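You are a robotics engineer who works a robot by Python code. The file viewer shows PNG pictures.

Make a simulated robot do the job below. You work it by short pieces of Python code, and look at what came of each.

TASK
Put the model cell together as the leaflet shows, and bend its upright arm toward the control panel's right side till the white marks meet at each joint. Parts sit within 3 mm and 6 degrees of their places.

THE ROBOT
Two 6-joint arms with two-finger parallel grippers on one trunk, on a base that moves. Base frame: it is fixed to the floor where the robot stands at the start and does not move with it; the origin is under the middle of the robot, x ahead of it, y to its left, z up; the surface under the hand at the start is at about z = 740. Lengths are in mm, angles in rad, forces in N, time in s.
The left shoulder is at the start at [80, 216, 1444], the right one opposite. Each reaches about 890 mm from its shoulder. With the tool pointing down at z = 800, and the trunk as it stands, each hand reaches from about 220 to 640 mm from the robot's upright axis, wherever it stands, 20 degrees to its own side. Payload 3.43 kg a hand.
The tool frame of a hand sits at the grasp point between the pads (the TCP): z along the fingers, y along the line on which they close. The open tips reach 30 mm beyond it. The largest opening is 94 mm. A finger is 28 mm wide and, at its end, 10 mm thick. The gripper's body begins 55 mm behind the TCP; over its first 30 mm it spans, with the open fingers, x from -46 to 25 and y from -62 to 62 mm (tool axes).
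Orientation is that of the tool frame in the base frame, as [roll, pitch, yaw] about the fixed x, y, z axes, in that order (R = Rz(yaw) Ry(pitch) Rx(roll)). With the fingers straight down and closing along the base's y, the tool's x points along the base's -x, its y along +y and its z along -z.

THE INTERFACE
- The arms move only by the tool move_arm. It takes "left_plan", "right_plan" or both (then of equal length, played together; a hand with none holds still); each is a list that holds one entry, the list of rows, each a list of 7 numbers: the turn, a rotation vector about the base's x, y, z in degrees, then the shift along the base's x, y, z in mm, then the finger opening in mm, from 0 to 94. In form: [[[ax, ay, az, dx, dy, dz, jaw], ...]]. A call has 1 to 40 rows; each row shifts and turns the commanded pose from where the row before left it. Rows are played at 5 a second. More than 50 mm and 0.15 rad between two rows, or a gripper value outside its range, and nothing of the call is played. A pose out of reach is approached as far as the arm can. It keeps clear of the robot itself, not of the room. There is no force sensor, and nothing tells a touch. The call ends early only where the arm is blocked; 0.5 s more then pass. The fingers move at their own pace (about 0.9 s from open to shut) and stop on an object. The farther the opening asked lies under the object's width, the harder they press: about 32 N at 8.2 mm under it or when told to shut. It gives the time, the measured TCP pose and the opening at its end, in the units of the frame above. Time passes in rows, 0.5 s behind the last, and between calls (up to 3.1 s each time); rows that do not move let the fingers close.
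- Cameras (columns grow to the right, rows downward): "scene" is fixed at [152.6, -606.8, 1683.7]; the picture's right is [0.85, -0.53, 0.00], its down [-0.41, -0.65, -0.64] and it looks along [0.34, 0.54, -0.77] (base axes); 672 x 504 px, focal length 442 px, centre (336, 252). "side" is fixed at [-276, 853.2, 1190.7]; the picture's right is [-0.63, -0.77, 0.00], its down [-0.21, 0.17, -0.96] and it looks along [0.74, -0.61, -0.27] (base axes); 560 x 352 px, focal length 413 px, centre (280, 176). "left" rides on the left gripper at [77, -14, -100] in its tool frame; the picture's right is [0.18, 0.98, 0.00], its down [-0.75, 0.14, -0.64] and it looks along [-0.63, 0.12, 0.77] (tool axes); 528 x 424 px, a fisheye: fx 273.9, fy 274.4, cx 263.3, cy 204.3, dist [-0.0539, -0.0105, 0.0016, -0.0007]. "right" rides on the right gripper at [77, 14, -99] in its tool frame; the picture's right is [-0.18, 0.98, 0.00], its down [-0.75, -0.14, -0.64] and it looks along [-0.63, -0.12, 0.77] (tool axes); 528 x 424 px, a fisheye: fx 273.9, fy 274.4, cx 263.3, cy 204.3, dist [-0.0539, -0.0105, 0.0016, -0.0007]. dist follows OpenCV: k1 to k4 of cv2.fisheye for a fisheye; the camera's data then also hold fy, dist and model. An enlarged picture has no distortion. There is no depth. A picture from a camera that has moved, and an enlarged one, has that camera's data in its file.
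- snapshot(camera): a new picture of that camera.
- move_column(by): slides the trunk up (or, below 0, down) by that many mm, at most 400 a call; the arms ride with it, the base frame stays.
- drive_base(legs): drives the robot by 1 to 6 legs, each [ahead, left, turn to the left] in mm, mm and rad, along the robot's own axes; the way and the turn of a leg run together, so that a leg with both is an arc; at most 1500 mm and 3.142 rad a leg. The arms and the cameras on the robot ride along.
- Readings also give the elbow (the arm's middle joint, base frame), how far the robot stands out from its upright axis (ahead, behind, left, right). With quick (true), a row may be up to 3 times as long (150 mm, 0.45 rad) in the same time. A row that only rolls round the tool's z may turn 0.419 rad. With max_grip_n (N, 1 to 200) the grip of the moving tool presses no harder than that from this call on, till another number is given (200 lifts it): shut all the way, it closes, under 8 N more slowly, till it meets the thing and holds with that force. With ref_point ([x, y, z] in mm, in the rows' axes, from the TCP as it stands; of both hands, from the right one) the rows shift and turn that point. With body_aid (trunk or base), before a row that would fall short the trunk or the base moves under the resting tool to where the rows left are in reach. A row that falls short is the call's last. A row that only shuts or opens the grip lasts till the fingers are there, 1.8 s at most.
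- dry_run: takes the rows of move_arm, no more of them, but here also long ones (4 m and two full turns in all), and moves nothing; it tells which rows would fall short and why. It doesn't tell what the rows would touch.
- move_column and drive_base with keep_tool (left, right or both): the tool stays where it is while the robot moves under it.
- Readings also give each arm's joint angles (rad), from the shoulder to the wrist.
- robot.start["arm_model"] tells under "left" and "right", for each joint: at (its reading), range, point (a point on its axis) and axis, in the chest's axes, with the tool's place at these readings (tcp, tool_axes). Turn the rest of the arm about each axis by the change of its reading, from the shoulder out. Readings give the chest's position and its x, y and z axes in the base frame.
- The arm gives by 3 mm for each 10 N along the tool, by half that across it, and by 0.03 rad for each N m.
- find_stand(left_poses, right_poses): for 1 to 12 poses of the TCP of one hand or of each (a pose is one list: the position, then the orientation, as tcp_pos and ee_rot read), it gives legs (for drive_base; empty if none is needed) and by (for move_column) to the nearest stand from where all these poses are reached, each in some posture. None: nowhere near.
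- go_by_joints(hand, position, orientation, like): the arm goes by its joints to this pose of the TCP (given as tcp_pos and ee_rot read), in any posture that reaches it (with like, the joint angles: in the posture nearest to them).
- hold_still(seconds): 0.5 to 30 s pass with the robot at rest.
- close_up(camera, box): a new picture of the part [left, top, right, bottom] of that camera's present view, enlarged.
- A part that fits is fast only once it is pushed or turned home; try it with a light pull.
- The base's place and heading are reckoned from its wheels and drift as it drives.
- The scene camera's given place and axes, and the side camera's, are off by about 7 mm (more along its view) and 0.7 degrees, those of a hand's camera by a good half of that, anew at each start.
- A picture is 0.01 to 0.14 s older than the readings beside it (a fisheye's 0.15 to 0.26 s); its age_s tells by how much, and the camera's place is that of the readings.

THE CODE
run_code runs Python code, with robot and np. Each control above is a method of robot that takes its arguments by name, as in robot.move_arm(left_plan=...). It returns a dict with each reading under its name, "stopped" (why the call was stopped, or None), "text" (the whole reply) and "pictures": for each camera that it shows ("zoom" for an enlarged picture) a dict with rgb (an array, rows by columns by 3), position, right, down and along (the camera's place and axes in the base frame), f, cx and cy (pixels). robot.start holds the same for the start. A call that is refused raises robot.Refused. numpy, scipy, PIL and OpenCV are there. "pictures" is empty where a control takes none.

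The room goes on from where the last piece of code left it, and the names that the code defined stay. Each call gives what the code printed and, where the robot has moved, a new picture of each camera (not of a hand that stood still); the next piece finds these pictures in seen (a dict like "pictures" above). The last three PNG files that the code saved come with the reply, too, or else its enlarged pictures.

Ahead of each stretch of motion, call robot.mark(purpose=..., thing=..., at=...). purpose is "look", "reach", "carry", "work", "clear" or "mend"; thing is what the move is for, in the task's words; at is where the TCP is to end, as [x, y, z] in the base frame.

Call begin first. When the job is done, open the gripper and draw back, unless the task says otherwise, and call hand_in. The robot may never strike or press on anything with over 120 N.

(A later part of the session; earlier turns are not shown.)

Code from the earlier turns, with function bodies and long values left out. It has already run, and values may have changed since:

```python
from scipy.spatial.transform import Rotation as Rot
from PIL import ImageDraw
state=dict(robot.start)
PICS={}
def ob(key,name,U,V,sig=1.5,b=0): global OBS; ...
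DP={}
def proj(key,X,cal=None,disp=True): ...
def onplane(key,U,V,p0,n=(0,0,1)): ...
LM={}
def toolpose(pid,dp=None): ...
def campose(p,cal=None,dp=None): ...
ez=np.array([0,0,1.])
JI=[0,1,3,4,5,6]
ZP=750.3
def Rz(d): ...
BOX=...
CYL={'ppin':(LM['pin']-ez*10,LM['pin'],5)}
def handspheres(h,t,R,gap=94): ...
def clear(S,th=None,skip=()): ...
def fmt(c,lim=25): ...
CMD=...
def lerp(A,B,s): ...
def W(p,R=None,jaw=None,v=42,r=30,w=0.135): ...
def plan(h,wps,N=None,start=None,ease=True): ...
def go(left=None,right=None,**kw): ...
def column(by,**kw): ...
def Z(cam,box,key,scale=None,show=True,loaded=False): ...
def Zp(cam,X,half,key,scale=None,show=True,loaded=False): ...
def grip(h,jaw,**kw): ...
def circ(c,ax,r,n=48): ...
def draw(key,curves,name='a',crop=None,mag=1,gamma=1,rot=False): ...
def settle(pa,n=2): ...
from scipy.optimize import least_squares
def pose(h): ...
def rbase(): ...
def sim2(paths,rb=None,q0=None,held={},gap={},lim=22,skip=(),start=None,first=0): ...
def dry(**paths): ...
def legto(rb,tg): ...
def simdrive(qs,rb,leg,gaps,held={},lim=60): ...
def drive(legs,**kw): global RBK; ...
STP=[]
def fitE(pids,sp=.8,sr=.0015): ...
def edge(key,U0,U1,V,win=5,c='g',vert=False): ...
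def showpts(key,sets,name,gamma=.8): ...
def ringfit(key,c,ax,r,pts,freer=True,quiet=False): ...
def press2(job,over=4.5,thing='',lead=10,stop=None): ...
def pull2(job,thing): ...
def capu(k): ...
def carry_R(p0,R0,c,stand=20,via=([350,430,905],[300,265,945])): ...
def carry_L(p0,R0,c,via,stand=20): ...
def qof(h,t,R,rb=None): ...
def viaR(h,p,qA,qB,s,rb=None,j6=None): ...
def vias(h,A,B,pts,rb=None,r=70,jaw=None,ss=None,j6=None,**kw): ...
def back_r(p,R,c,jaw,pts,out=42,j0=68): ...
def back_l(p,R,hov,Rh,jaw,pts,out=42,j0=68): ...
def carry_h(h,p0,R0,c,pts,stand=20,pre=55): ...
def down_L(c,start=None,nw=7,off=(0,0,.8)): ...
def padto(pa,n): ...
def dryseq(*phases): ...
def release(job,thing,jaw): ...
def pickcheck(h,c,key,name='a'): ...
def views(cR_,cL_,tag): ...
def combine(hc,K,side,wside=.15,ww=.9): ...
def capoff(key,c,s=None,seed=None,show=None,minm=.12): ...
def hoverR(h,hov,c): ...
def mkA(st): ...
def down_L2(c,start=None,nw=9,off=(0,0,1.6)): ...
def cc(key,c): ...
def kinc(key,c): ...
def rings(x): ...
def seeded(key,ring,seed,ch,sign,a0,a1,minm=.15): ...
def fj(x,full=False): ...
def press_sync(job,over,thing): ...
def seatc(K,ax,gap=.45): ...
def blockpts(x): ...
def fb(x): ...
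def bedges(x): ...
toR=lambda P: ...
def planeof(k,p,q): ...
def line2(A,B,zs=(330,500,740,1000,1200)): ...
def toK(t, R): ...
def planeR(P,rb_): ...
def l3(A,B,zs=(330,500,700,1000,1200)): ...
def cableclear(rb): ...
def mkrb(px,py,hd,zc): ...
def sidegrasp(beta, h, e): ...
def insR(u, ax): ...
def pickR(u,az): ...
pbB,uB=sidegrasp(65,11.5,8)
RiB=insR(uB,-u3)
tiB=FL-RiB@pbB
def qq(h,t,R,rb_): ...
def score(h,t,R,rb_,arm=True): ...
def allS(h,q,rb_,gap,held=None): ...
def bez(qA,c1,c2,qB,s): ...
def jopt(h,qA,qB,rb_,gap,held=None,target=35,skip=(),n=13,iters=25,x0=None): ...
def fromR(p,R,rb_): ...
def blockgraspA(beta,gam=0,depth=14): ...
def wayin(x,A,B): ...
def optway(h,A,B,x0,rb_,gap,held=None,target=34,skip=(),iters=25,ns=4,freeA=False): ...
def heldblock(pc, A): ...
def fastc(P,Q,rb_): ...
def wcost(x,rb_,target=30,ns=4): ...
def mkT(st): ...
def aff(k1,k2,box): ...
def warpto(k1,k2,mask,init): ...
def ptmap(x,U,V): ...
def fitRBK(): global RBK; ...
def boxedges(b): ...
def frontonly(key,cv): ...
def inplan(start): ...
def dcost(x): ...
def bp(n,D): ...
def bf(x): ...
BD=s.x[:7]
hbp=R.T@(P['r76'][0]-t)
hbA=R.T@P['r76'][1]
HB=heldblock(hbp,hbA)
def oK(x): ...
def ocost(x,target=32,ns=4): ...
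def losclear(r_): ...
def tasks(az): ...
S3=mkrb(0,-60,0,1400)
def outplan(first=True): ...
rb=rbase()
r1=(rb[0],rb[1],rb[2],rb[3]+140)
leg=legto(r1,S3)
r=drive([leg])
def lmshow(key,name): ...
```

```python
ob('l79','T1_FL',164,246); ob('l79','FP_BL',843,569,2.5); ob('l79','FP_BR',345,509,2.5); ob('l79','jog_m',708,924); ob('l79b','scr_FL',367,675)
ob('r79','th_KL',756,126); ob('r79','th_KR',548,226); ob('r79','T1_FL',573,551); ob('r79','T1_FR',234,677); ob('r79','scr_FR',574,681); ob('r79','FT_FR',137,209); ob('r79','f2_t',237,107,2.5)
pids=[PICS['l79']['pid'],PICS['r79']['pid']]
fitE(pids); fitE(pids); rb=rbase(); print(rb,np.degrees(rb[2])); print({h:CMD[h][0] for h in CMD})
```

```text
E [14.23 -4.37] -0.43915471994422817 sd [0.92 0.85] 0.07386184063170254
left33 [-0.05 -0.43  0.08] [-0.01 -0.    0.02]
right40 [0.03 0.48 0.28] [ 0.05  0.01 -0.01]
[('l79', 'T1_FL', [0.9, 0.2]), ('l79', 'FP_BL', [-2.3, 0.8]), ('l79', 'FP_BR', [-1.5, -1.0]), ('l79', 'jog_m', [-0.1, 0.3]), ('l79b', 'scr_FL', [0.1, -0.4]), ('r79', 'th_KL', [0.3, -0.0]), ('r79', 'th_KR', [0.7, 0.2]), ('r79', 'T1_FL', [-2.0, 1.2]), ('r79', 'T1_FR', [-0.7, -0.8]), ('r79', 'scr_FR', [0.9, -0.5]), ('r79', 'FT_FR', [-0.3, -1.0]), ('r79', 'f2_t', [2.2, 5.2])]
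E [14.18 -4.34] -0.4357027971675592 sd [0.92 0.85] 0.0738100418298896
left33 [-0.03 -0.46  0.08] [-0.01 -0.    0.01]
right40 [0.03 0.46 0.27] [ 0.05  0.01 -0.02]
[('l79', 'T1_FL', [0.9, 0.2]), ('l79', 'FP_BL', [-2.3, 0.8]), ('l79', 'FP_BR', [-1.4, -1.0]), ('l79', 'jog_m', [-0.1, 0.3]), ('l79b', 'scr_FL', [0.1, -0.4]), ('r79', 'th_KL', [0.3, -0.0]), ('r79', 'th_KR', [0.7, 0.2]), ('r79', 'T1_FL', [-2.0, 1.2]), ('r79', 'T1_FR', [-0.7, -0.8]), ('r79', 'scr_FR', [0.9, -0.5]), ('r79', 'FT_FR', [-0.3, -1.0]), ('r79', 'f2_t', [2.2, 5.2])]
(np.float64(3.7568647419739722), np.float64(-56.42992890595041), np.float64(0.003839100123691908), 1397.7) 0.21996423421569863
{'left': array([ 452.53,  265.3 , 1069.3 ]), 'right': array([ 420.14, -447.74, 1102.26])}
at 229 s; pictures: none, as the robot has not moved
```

```python
t,R=pose('right'); Zp('right',t+R@[0,0,25],70,'r80',show=False)
tt,RR_=toolpose(PICS['r80']['pid'])
def bcurves(p,A,D=None):
    D=BD if D is None else D; P=lambda n:p+A@bp(n,D)
    return [np.linspace(P(a),P(b),14) for a,b in[('tNL','tNR'),('tNR','tFR'),('tFR','tFL'),('tFL','tNL'),('bNL','bNR'),('bNL','tNL'),('bNR','tNR')]]+[circ(P(h),A[:,2],3.3,16) for h in('hL','hR')]+[circ(p,A[:,2],15.3,40)]
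draw('r80',bcurves(tt+RR_@hbp,RR_@hbA),'ov',gamma=.55)
BOX.pop('block',None)
res=[]
for x in(470,500,530,560):
  for y in(-50,-80,-110):
    for az in(50,60,70,80,90):
        c=np.array([x,y,ZP]); Rs=Rz(az-90)@hbA.T; ts=c-Rs@hbp; Rg_=pickR(uB,az); tg_=c-Rg_@pbB
        s1,q1=score('right',ts,Rs,rb); s2,q2=score('right',tg_,Rg_,rb)
        if q1 is None or q2 is None: continue
        cl=clear(np.r_[handspheres('right',tg_,Rg_,46),handspheres('right',tg_-Rg_[:,2]*45,Rg_,46)],skip=('tray',))
        res.append((min(s1,s2),x,y,az,round(float(s1),2),round(float(s2),2),np.round(q1[JI],2),np.round(q2[JI],2),fmt(cl,30)))
for r_ in sorted(res,key=lambda r:-r[0])[:25]: print(*r_[1:])
print(qq('right',tiB,RiB,rb)[JI])
```

```text
560 -80 60 0.61 0.58 [-0.42  0.49  0.91 -0.07 -1.4   0.95] [-0.05  0.2   0.91  1.36 -0.89  1.32] table:24(finger)
560 -110 60 0.58 0.58 [-0.36  0.45  0.98 -0.07 -1.42  0.89] [ 0.03  0.2   0.91  1.34 -0.96  1.3 ] table:24(finger)
560 -80 70 0.61 0.58 [-0.41  0.48  0.93 -0.07 -1.4   0.77] [-0.01  0.32  0.73  1.33 -1.06  1.19] table:24(finger)
530 -50 70 0.57 0.59 [-0.5   0.42  1.02 -0.07 -1.43  0.85] [-0.09  0.21  0.9   1.33 -1.01  1.28] table:24(finger)
560 -110 70 0.59 0.57 [-0.36  0.43  1.   -0.07 -1.42  0.71] [ 0.07  0.33  0.72  1.3  -1.12  1.17] table:24(finger)
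560 -50 70 0.64 0.57 [-0.47  0.53  0.84 -0.07 -1.36  0.82] [-0.08  0.33  0.72  1.36 -1.    1.21] table:24(finger)
530 -80 80 0.56 0.55 [-0.44  0.37  1.11 -0.07 -1.45  0.61] [ 0.01  0.34  0.7   1.26 -1.22  1.13] table:24(finger)
530 -80 70 0.55 0.58 [-0.44  0.38  1.09 -0.07 -1.46  0.79] [-0.01  0.2   0.91  1.3  -1.08  1.26] table:24(finger)
530 -50 80 0.58 0.54 [-0.49  0.41  1.04 -0.07 -1.43  0.67] [-0.06  0.34  0.69  1.29 -1.16  1.15] table:24(finger)
530 -110 80 0.54 0.54 [-0.38  0.32  1.17 -0.06 -1.47  0.55] [ 0.09  0.35  0.69  1.23 -1.28  1.11] table:24(finger)
530 -110 70 0.53 0.59 [-0.38  0.33  1.16 -0.07 -1.47  0.73] [ 0.07  0.21  0.9   1.27 -1.14  1.24] table:24(finger)
500 -50 80 0.53 0.6 [-0.52  0.32  1.17 -0.07 -1.48  0.7 ] [-0.06  0.22  0.88  1.26 -1.18  1.22] table:24(finger)
560 -50 60 0.64 0.52 [-0.47  0.55  0.81 -0.07 -1.36  1.  ] [-0.13  0.21  0.9   1.39 -0.82  1.33] table:24(finger)
500 -80 90 0.52 0.51 [-0.46  0.27  1.25 -0.06 -1.49  0.46] [ 0.02  0.36  0.66  1.18 -1.36  1.06] table:24(finger)
500 -80 80 0.51 0.6 [-0.47  0.28  1.24 -0.07 -1.5   0.64] [ 0.01  0.22  0.89  1.24 -1.24  1.2 ] table:24(finger) f1:28(body)
500 -50 90 0.54 0.51 [-0.52  0.31  1.19 -0.06 -1.47  0.52] [-0.05  0.37  0.66  1.22 -1.31  1.08] table:24(finger)
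500 -110 90 0.51 0.5 [-0.4   0.23  1.31 -0.06 -1.5   0.4 ] [ 0.09  0.37  0.65  1.15 -1.42  1.03] table:24(finger)
500 -110 80 0.5 0.6 [-0.4   0.24  1.3  -0.07 -1.51  0.58] [ 0.09  0.22  0.88  1.21 -1.31  1.17] f1:21(body) table:24(finger) f2:29(body)
470 -50 90 0.5 0.62 [-0.56  0.23  1.3  -0.06 -1.51  0.55] [-0.06  0.24  0.86  1.2  -1.33  1.15] table:24(finger)
470 -50 80 0.49 0.5 [-0.56  0.24  1.29 -0.07 -1.52  0.73] [-0.07  0.12  1.02  1.25 -1.18  1.26] table:24(finger)
530 -50 60 0.57 0.49 [-0.5   0.44  1.   -0.07 -1.44  1.02] [-0.14  0.11  1.03  1.36 -0.82  1.38] table:24(finger)
500 -50 70 0.52 0.49 [-0.53  0.33  1.16 -0.07 -1.49  0.87] [-0.1   0.11  1.03  1.31 -1.01  1.32] table:24(finger)
470 -80 90 0.49 0.61 [-0.49  0.19  1.37 -0.06 -1.52  0.49] [ 0.02  0.23  0.86  1.17 -1.39  1.13] table:24(finger) f1:24(body)
500 -110 70 0.49 0.49 [-0.41  0.25  1.28 -0.07 -1.52  0.75] [ 0.08  0.11  1.04  1.26 -1.16  1.27] f1:12(body) table:24(finger) ftray:28(body) f2:29(body)
500 -80 70 0.5 0.48 [-0.47  0.29  1.23 -0.07 -1.5   0.82] [-0.01  0.1   1.04  1.28 -1.08  1.3 ] f1:23(body) table:24(finger)
[-0.44  0.46  0.67  1.89 -0.98  2.6 ]
at 229 s; pictures: ov.png
```

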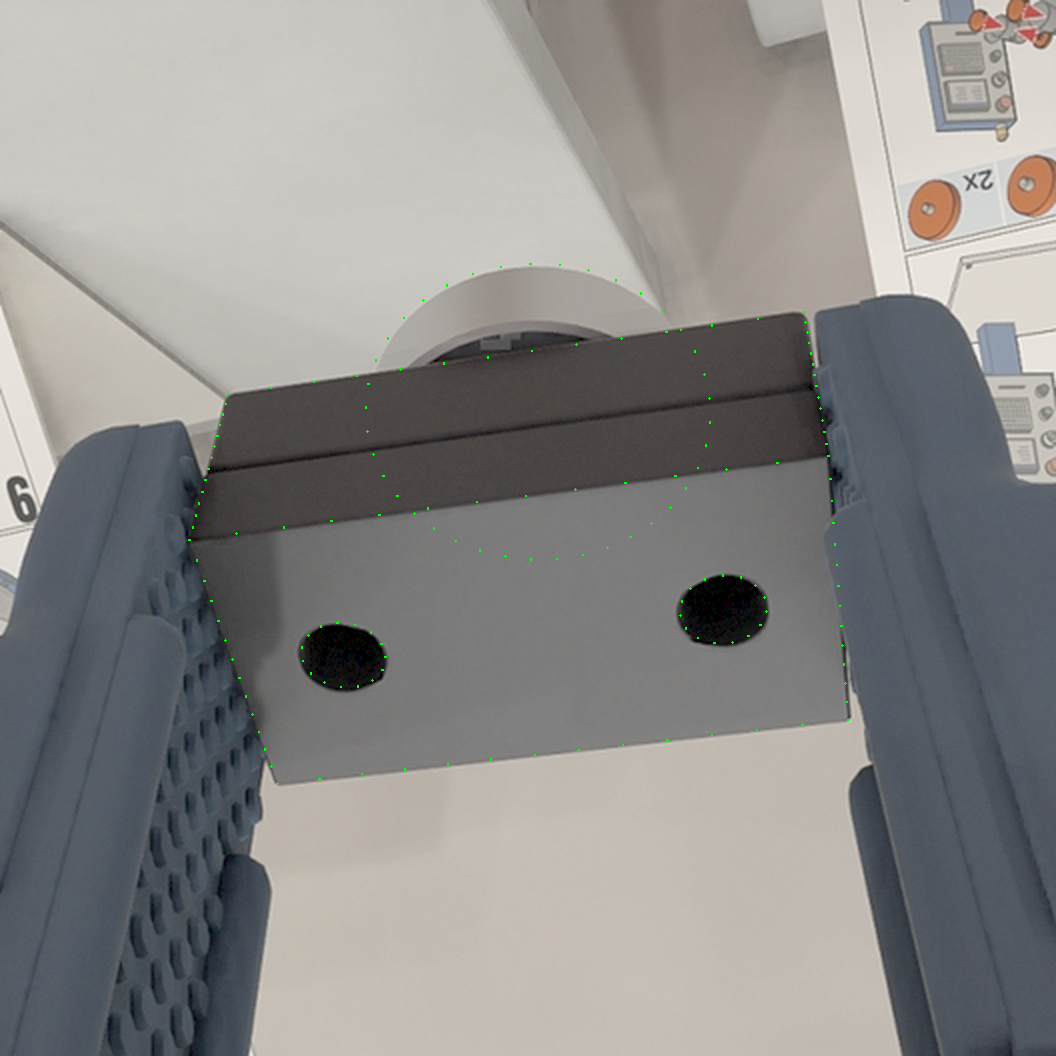

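```python
azB=70; cB=np.array([530,-70,ZP]); Rs=Rz(azB-90)@hbA.T; ts=cB-Rs@hbp-ez*1.2
A=(CMD['right'][0],CMD['right'][1])
pa=plan('right',vias('right',A,(ts+ez*40,Rs),[(505,-190,930)],r=110)+[W(ts+ez*36,Rs,r=22),W(ts+ez*8,v=16,r=3),W(ts,v=6)])
q=sim2({'right':pa},held={'right':HB},gap={'right':47.5},lim=70)
for P,Q,j in pa: print(P)
```

```text
right: rows 17 ikerr 0.1 jm 0.11 dq 0.18 |j6| 1.45 q [-0.46  0.39  1.06 -0.07 -1.45  0.81] | tray:-2(held) table:9(held)
   arms apart (247, 13)
[ 423.18 -438.51 1096.09]
[ 429.98 -417.87 1082.3 ]
[ 440.17 -386.92 1061.61]
[ 450.82 -354.56 1039.98]
[ 461.47 -322.21 1018.36]
[ 472.12 -289.85  996.74]
[ 482.63 -257.51  975.03]
[ 492.43 -225.21  952.92]
[ 501.32 -193.    930.32]
[ 509.07 -160.91  907.12]
[ 515.38 -129.04  883.2 ]
[520.68 -97.97 859.34]
[524.34 -76.45 841.72]
[525.74 -68.25 827.83]
[525.87 -67.46 812.72]
[525.87 -67.46 805.18]
[525.87 -67.46 799.92]
at 229 s; pictures: none, as the robot has not moved
```

```python
robot.mark(purpose='carry',thing='gripper block',at=ts.tolist())
if dry(right=pa):
    go(right=settle(pa,2))
    t,R=pose('right'); Zp('right',t+R@[0,0,25],70,'r81',show=False); tt,RR_=toolpose(PICS['r81']['pid']); print('collar',tt+RR_@hbp,np.degrees(Rot.from_matrix(RR_@hbA).as_rotvec()))
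    draw('r81',bcurves(tt+RR_@hbp,RR_@hbA),'ov',gamma=.7); Zp('side',cB+ez*15,25,'s81')
```

```text
every row is in reach
right t= 232.5 tcp [525.98 -65.38 803.1 ] err [0.1  2.08 3.18] tool-frame [ 0.41  1.87 -3.29] rot [ 0.41  0.51 -0.03] gap 47.3 fk [-0.25  1.31  1.86] zc 1397.7
collar [530.18 -67.97 754.06] [  0.23   0.46 -20.01]
at 233 s; pictures: scene, right, side, ov.png, s81.png
```

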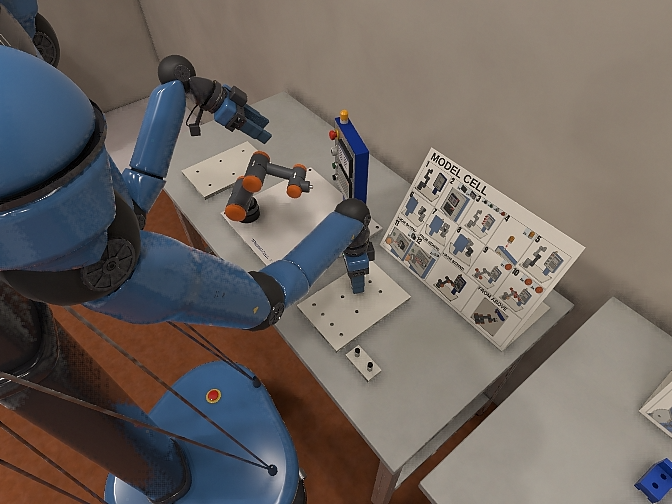

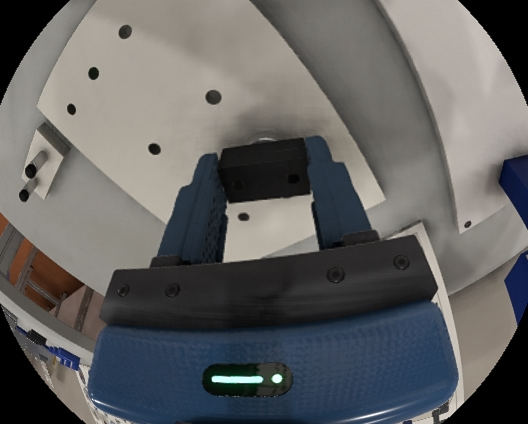

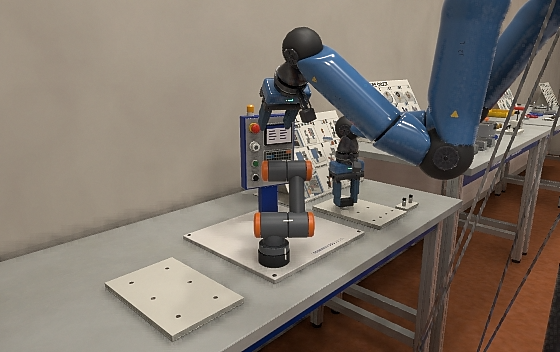

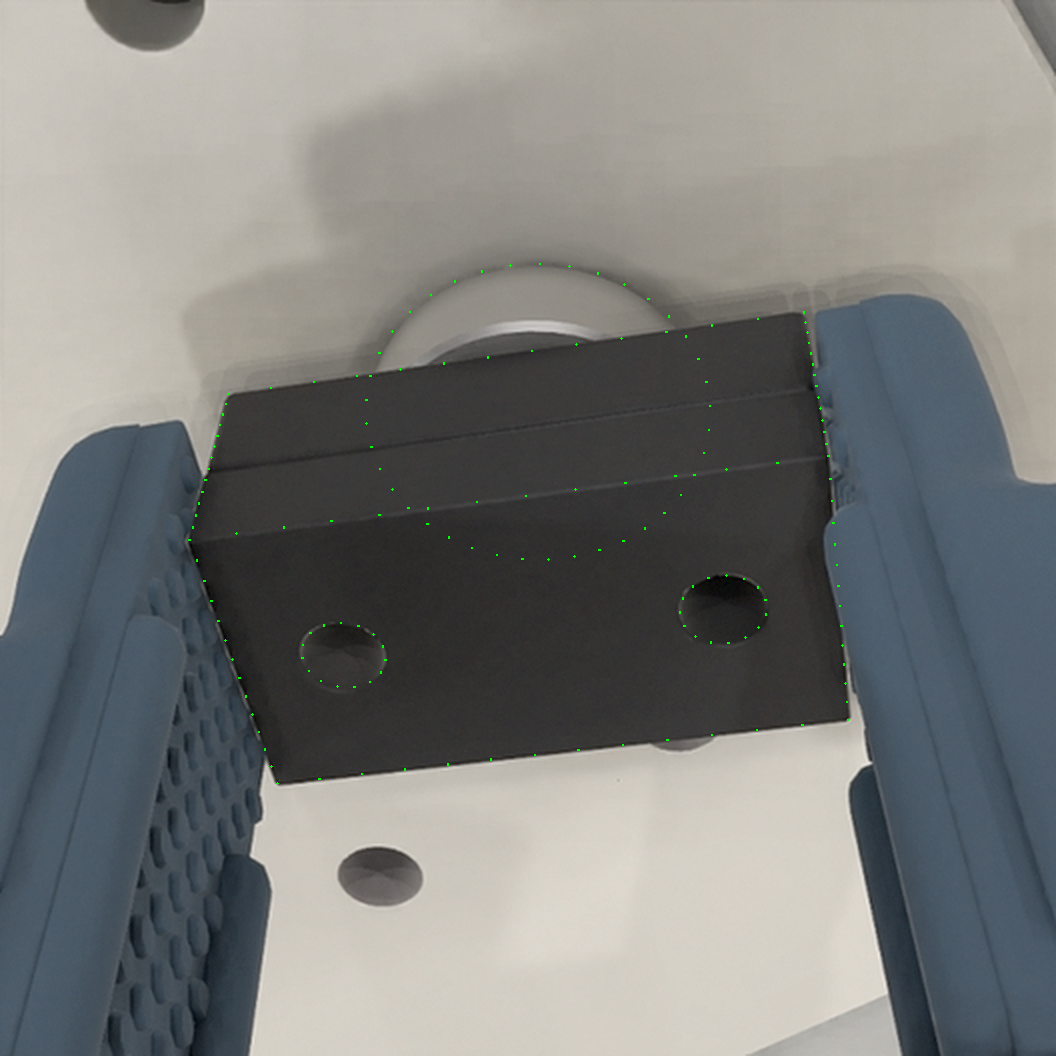

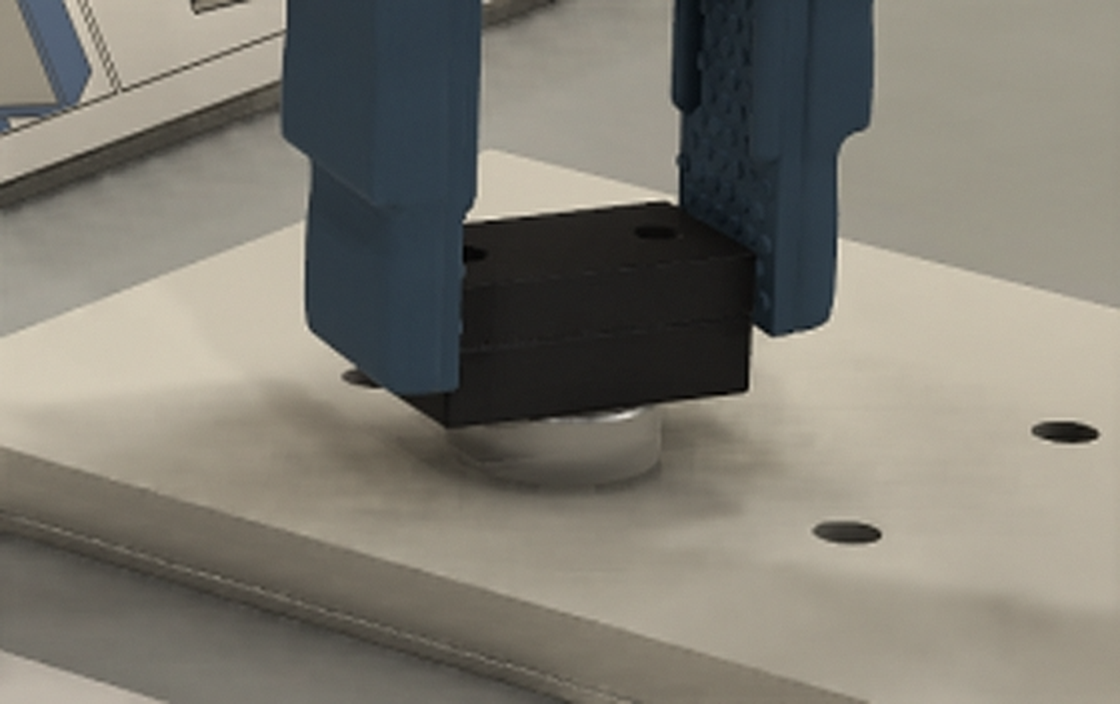

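```python
cB=np.array([530.2,-68.0,ZP]); BOX['block']=(cB+ez*15,Rz(-20),np.array([12.7,23.8,15.])); CYL['collar']=(cB,cB+ez*9.5,15.3)
Rg=pickR(uB,70); tg=cB-Rg@pbB-ez*.8
t0_=CMD['right'][0]-ez*1.2; st=[t0_,Rs,60]
A1=(t0_+ez*26,Rs); B1=(tg-Rg[:,2]*22+ez*30,Rg)
qA,qB=qof('right',*A1),qof('right',*B1); print(qA[JI],qB[JI])
def rg(mid,lift):
    ws=[W(*A1,jaw=60,v=16,r=12)]
    for s in(.33,.66):
        Rm_=lerp(A1,B1,s)[1]; tip=(1-s)*(A1[0]+Rs[:,2]*30)+s*(B1[0]+Rg[:,2]*30)+ez*lift
        ws.append(W(tip-Rm_[:,2]*30,Rm_,jaw=46,r=40))
    return plan('right',ws+[W(B1[0],Rg,r=14),W(tg,v=11)],start=st)
pa=rg(None,8)
q=sim2({'right':pa},start={'left':CMD['left'],'right':st},lim=45)
for P,Q,j in pa:
    qx=qq('right',P,Q,rb); print(P,np.round(qx[JI],2),fmt(clear(handspheres('right',P,Q,j)),14))
```

```text
[-0.46  0.38  1.17 -0.07 -1.53  0.8 ] [ 0.01  0.11  1.16  1.22 -1.14  1.43]
right: rows 21 ikerr 0.0 jm 0.46 dq 0.09 |j6| 1.05 q [-0.04  0.21  0.9   1.31 -1.05  1.26] | block:4(finger) collar:10(finger) tray:12(finger) table:23(finger)
   arms apart (248, 0)
[525.87 -67.46 809.83] [-0.46  0.38  1.11 -0.07 -1.48  0.81] block:4(finger)
[526.05 -68.15 823.74] [-0.45  0.38  1.17 -0.05 -1.53  0.82] block:10(finger)
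[526.58 -70.22 827.35] [-0.42  0.37  1.18  0.02 -1.54  0.85] 
[527.3  -73.03 830.02] [-0.37  0.37  1.2   0.11 -1.55  0.9 ] 
[528.02 -75.85 832.7 ] [-0.33  0.36  1.21  0.2  -1.55  0.96] 
[528.53 -78.62 834.94] [-0.29  0.35  1.21  0.29 -1.54  1.01] 
[528.72 -81.3  836.54] [-0.25  0.34  1.22  0.37 -1.53  1.06] 
[528.6  -83.89 837.49] [-0.21  0.32  1.22  0.46 -1.51  1.11] 
[528.17 -86.4  837.79] [-0.17  0.3   1.22  0.55 -1.49  1.16] 
[527.6  -88.86 837.81] [-0.13  0.28  1.22  0.63 -1.46  1.21] 
[526.83 -91.07 837.43] [-0.1   0.26  1.22  0.72 -1.42  1.25] 
[525.79 -92.98 836.53] [-0.07  0.24  1.21  0.8  -1.38  1.3 ] 
[524.5  -94.6  835.12] [-0.05  0.21  1.2   0.89 -1.34  1.33] 
[522.97 -95.93 833.24] [-0.02  0.19  1.19  0.98 -1.29  1.37] 
[521.38 -97.19 831.24] [-0.01  0.16  1.18  1.07 -1.23  1.39] 
[519.94 -98.33 829.42] [ 0.    0.13  1.17  1.15 -1.18  1.42] 
[519.72 -97.27 824.68] [ 0.    0.12  1.14  1.21 -1.14  1.42] 
[521.07 -93.08 815.19] [-0.01  0.14  1.09  1.24 -1.11  1.38] 
[522.73 -88.51 805.62] [-0.02  0.16  1.02  1.26 -1.09  1.34] block:11(finger)
[524.39 -83.95 796.05] [-0.03  0.19  0.95  1.29 -1.06  1.3 ] block:10(finger)
[525.66 -80.47 788.75] [-0.04  0.21  0.9   1.31 -1.05  1.26] block:10(finger) collar:10(finger) tray:12(finger)
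at 233 s; pictures: none, as the robot has not moved
```

```python
robot.mark(purpose='clear',thing='gripper block',at=A1[0].tolist())
go(right=[(t0_,Rs,0),(t0_,Rs,62)])
st=[t0_,Rs,62]; pa=rg(None,8); pa=[(p,R,62 if j==60 else j) for p,R,j in pa]
robot.mark(purpose='reach',thing='gripper block',at=tg.tolist())
if dry(right=pa):
    go(right=settle(pa,3))
    Zp('right',cB+ez*20,75,'r82',show=False); draw('r82',bcurves(cB,Rz(-20)),'ov',gamma=.7); Zp('side',cB+ez*15,25,'s82')
```

```text
right t= 233.3 tcp [526.68 -65.48 798.8 ] err [0.8  1.98 0.08] tool-frame [-0.11  2.13 -0.16] rot [ 0.34  0.47 -0.49] gap 62.6 fk [-0.08  0.96  0.53] zc 1397.6
every row is in reach
right t= 238.1 tcp [526.77 -79.78 790.7 ] err [1.11 0.69 1.95] tool-frame [2.2  0.81 0.11] rot [ 0.42  0.22 -0.12] gap 46.3 fk [0.94 1.23 2.05] zc 1398.3
at 238 s; pictures: scene, right, side, ov.png, s82.png
```

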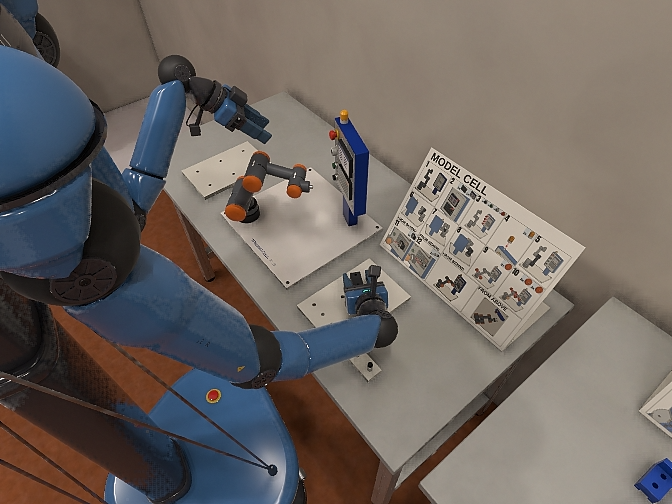

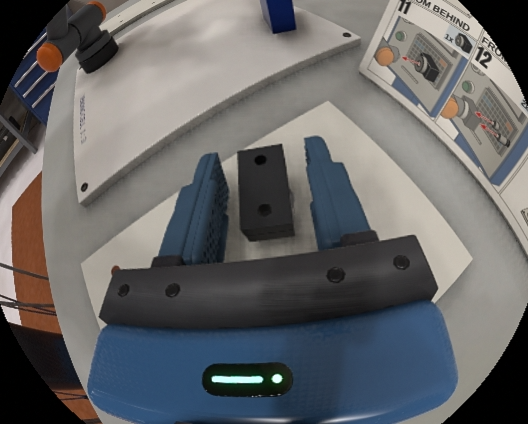

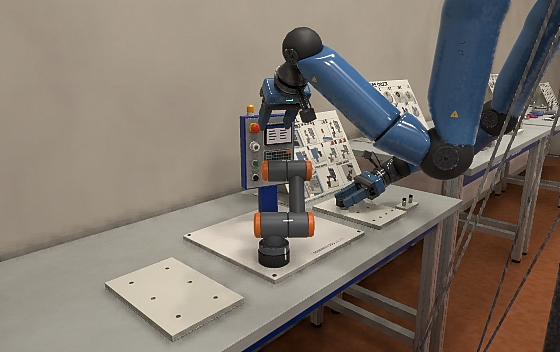

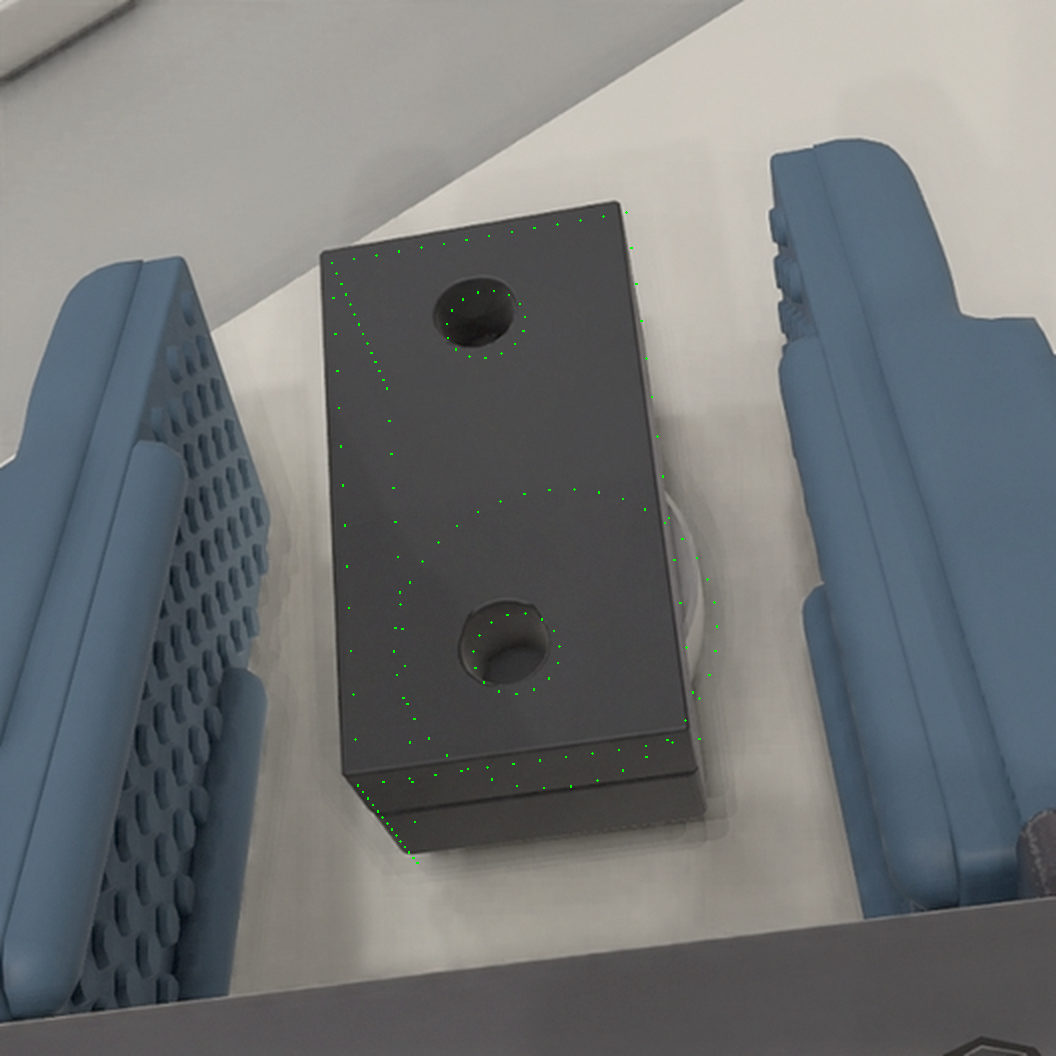

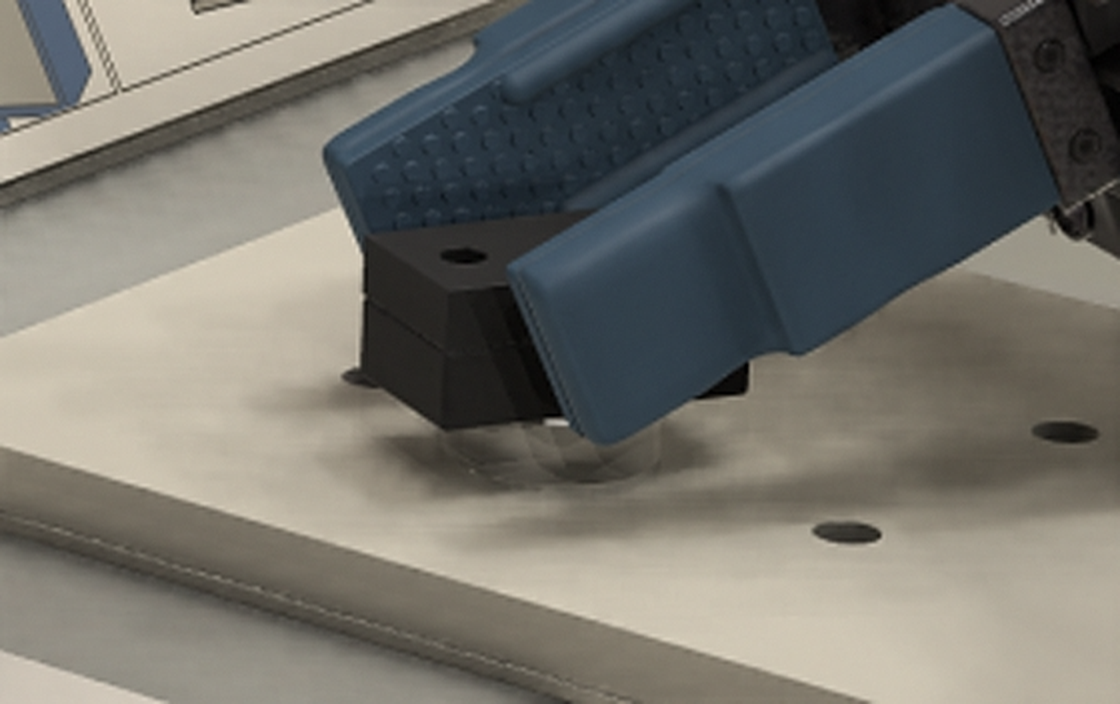

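```python
robot.mark(purpose='reach',thing='gripper block',at=tg.tolist())
grip('right',0,max_grip_n=32)
Zp('right',cB+ez*20,65,'r83',show=False); draw('r83',[],'ov',gamma=.7); Zp('side',cB+ez*15,25,'s83')
```

```text
right t= 239.1 tcp [526.47 -79.48 790.9 ] err [0.81 0.99 2.15] tool-frame [2.46 0.42 0.19] rot [ 0.89  0.01 -0.06] gap 29.4 fk [0.21 1.68 1.81] zc 1398.4
at 239 s; pictures: scene, right, side, ov.png, s83.png
```

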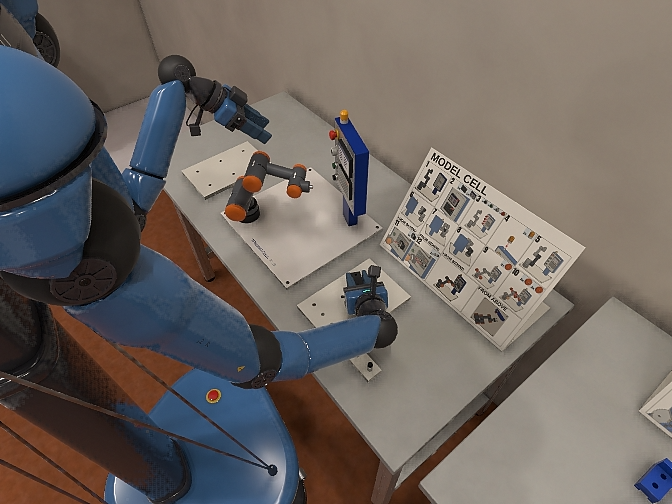

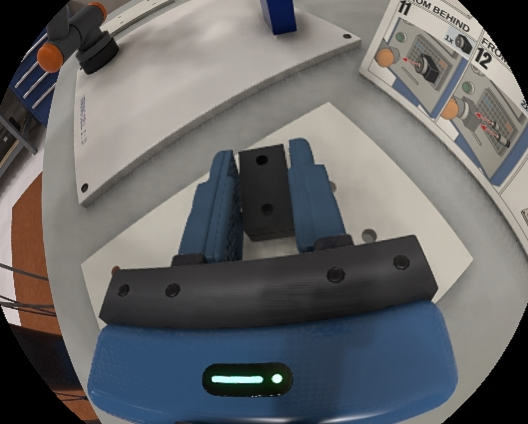

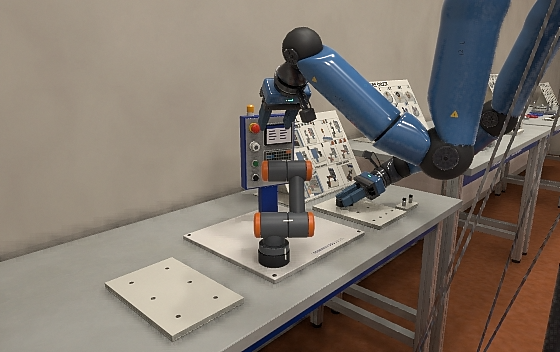

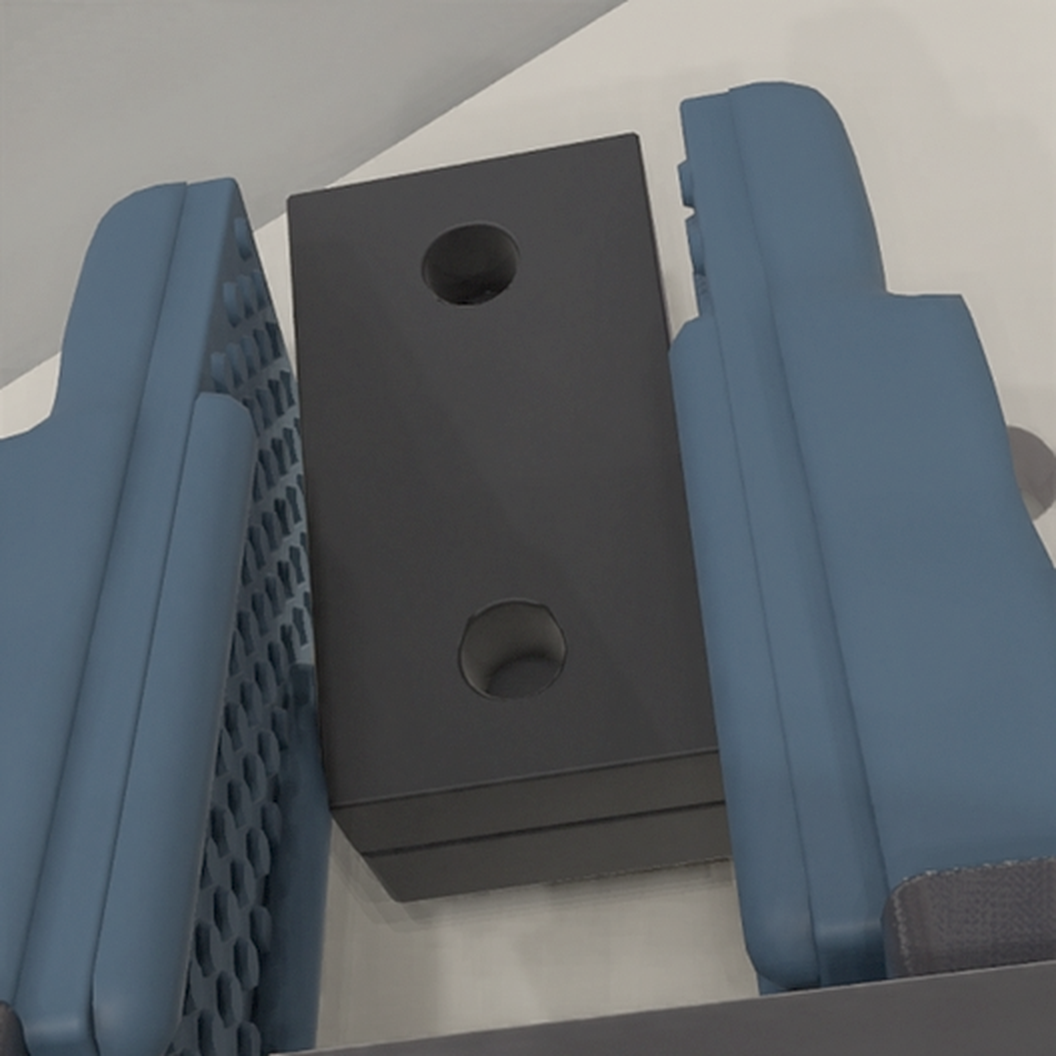

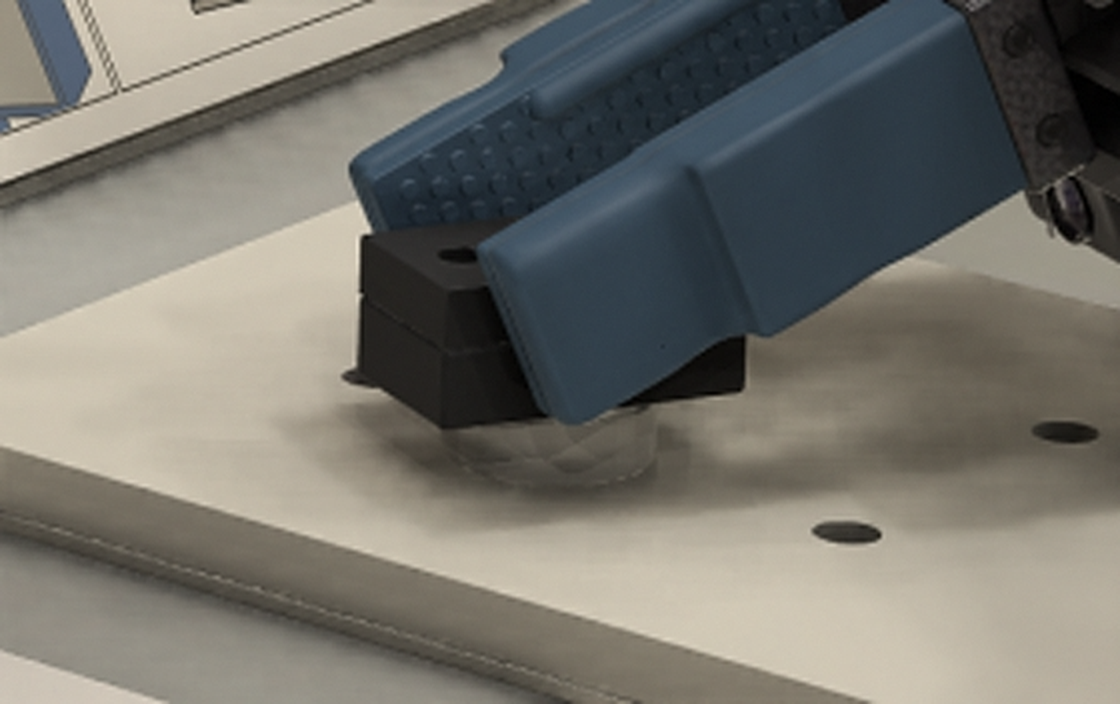

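```python
def fitblock(obs,p0,A0,prior=None):
    def f(x):
        A=Rot.from_rotvec(x[3:6]).as_matrix()@A0; out=[]
        for k,o in obs.items():
            for n,uv in o.items(): out+=list((proj(k,p0+x[:3]+A@bp(n,BD))[0]-uv)/1.5)
        return np.r_[out,x[3:6]/(prior or 1)]
    s=least_squares(f,np.zeros(6),x_scale=[1,1,1,.01,.01,.01]); sd=np.sqrt(np.diag(np.linalg.pinv(s.jac.T@s.jac)))
    print('max res',np.abs(s.fun).max().round(1),'sd',sd[:3],np.degrees(sd[3:]))
    return p0+s.x[:3],Rot.from_rotvec(s.x[3:6]).as_matrix()@A0
for k,o in [('r82',dict(tNL=(321,253),tFL=(619,201),tFR=(686,728),tNR=(343,775),hL=(475,312),hR=(504,642),bNR=(405,853),bFR=(705,811))),('r83',dict(tNL=(287,198),tFL=(638,132),tNR=(330,807),hL=(470,264),hR=(512,650),bNR=(399,902)))]:
    p,A=fitblock({k:o},cB,Rz(-20)); t,R=toolpose(PICS[k]['pid']); pt,At=R.T@(p-t),R.T@A
    print(k,p,np.degrees(Rot.from_matrix(A@Rz(20)).as_rotvec()),'tool',pt,At[:,2],'corner in block frame',At.T@(np.array([-14,0,30.])-pt))
Z('side',[338,198,360,212],'s83b',show=False); draw('s83b',[],'ov',gamma=.6)
Z('right',[200,130,260,270],'r83b',show=False); draw('r83b',[],'ov2',gamma=.6)
```

```text
max res 2.3 sd [0.14 0.21 0.26] [0.26 0.28 0.13]
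r82 [529.97 -67.06 753.54] [ 0.   -0.44 -0.23] tool [-28.08  -1.07  26.49] [ 0.91 -0.01 -0.42] corner in block frame [ 1.17  9.11 11.28]
max res 2.1 sd [0.15 0.25 0.29] [0.29 0.31 0.14]
r83 [530.69 -67.29 753.74] [-0.08 -0.19  0.81] tool [-28.27  -0.07  26.1 ] [ 0.91 -0.01 -0.41] corner in block frame [ 0.3   9.44 11.38]
at 239 s; pictures: ov.png, ov2.png
```

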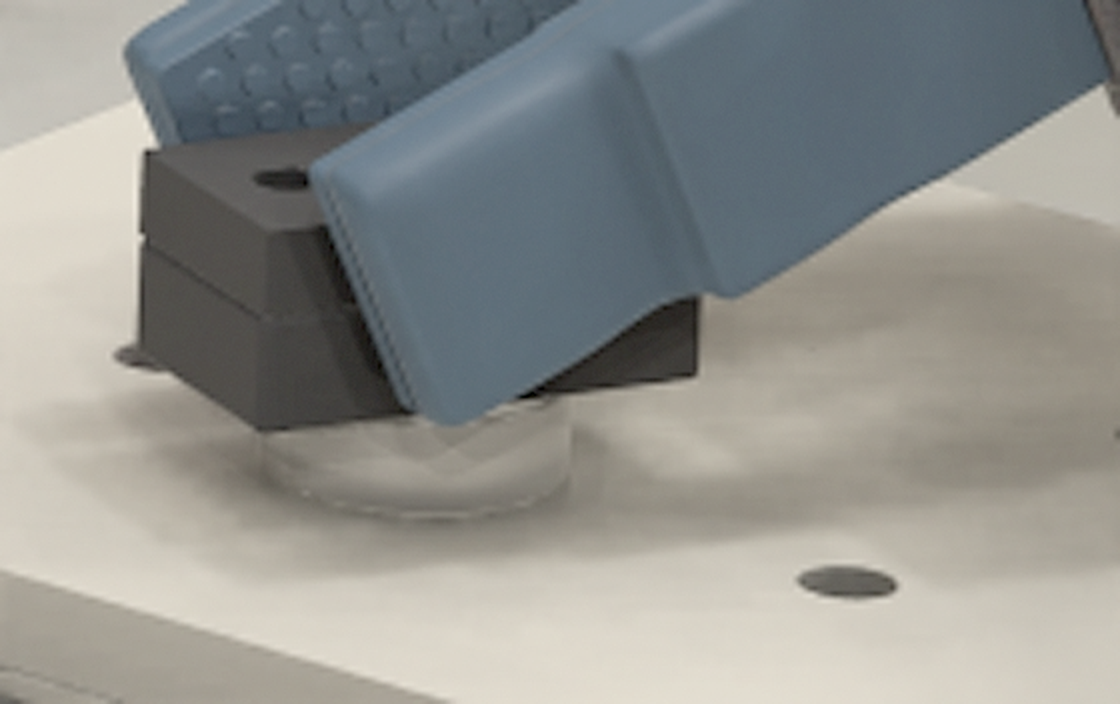

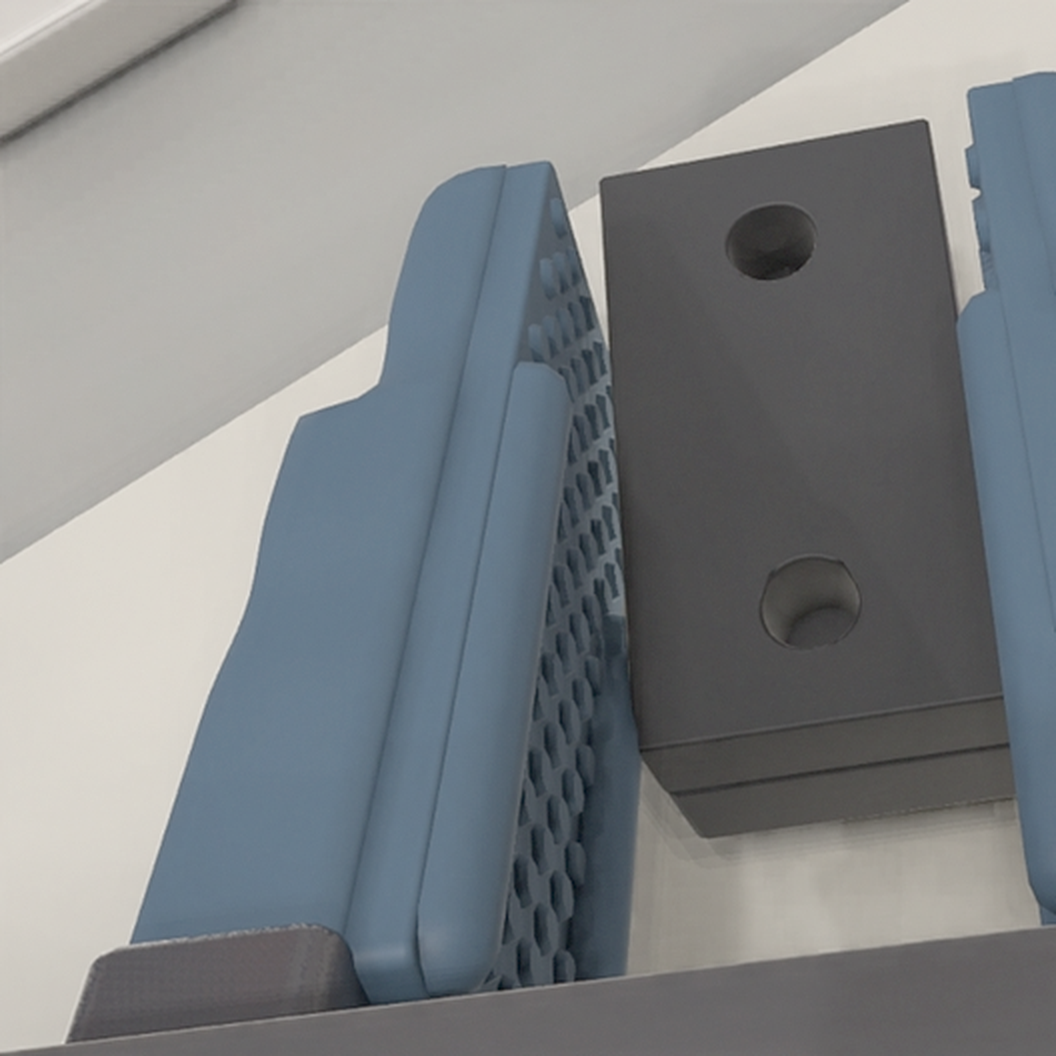

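```python
t,R=toolpose(PICS['r83b']['pid'])
for n,(u,v),y in[('upper rib start',(545,365),-13.7),('lower rib start',(615,614),-13.7),('upper tip corner',(552,162),-15.2),('upper rib end',(470,990),-13.5)]:
    print(n,R.T@(onplane('r83b',u,v,t+R[:,1]*y,R[:,1])-t))
t,R=toolpose(PICS['r82']['pid'])
for n,(u,v),y in[('upper rib start',(165,443),-22.2),('lower rib start',(250,672),-22.2),('upper tip corner',(183,258),-23.7),('lower tip corner',(268,520),-23.7)]:
    print(n,R.T@(onplane('r82',u,v,t+R[:,1]*y,R[:,1])-t))
t,R=toolpose(PICS['r83']['pid']); pt,At=R.T@(p-t),R.T@A
for sh in(0,12,14,16,18):
    P0=pt+At[:,1]*sh; print(sh,[ (P0+At@[0,-23.7,h])[[0,2]].round(1).tolist() for h in(9.5,20,25,30)])
```

```text
upper rib start [ 13.21 -13.7    3.07]
lower rib start [ -6.28 -13.7    0.79]
upper tip corner [ 14.31 -15.2   28.2 ]
upper rib end [ 10.86 -13.5  -44.47]
upper rib start [ 12.8  -22.2    3.69]
lower rib start [ -9.6  -22.2    3.83]
upper tip corner [ 14.35 -23.7   28.03]
lower tip corner [-12.14 -23.7   27.27]
0 [[-29.4, 0.6], [-19.8, -3.7], [-15.3, -5.8], [-10.7, -7.9]]
12 [[-24.4, 11.5], [-14.9, 7.2], [-10.3, 5.1], [-5.8, 3.1]]
14 [[-23.6, 13.3], [-14.1, 9.0], [-9.5, 6.9], [-5.0, 4.9]]
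16 [[-22.8, 15.2], [-13.2, 10.8], [-8.7, 8.8], [-4.1, 6.7]]
18 [[-22.0, 17.0], [-12.4, 12.6], [-7.9, 10.6], [-3.3, 8.5]]
at 239 s; pictures: none, as the robot has not moved
```

```python
p0,R0,_=CMD['right']; tg2=p0-Rz(70)[:,0]*13-ez*1.0
robot.mark(purpose='mend',thing='gripper block',at=tg2.tolist())
go(right=[(p0,R0,38),((p0+tg2)/2,R0,38),(tg2,R0,38),(tg2,R0,38),(tg2,R0,0)])
Zp('right',cB+ez*20,65,'r84',show=False); draw('r84',[],'ov',gamma=.7); Zp('side',cB+ez*15,15,'s84')
```

```text
right t= 241.0 tcp [522.29 -90.45 788.8 ] err [1.07 2.24 1.05] tool-frame [1.99 0.24 1.8 ] rot [ 0.77  0.01 -0.16] gap 25.6 fk [1.03 1.76 1.69] zc 1398.3
at 241 s; pictures: scene, right, side, ov.png, s84.png
```

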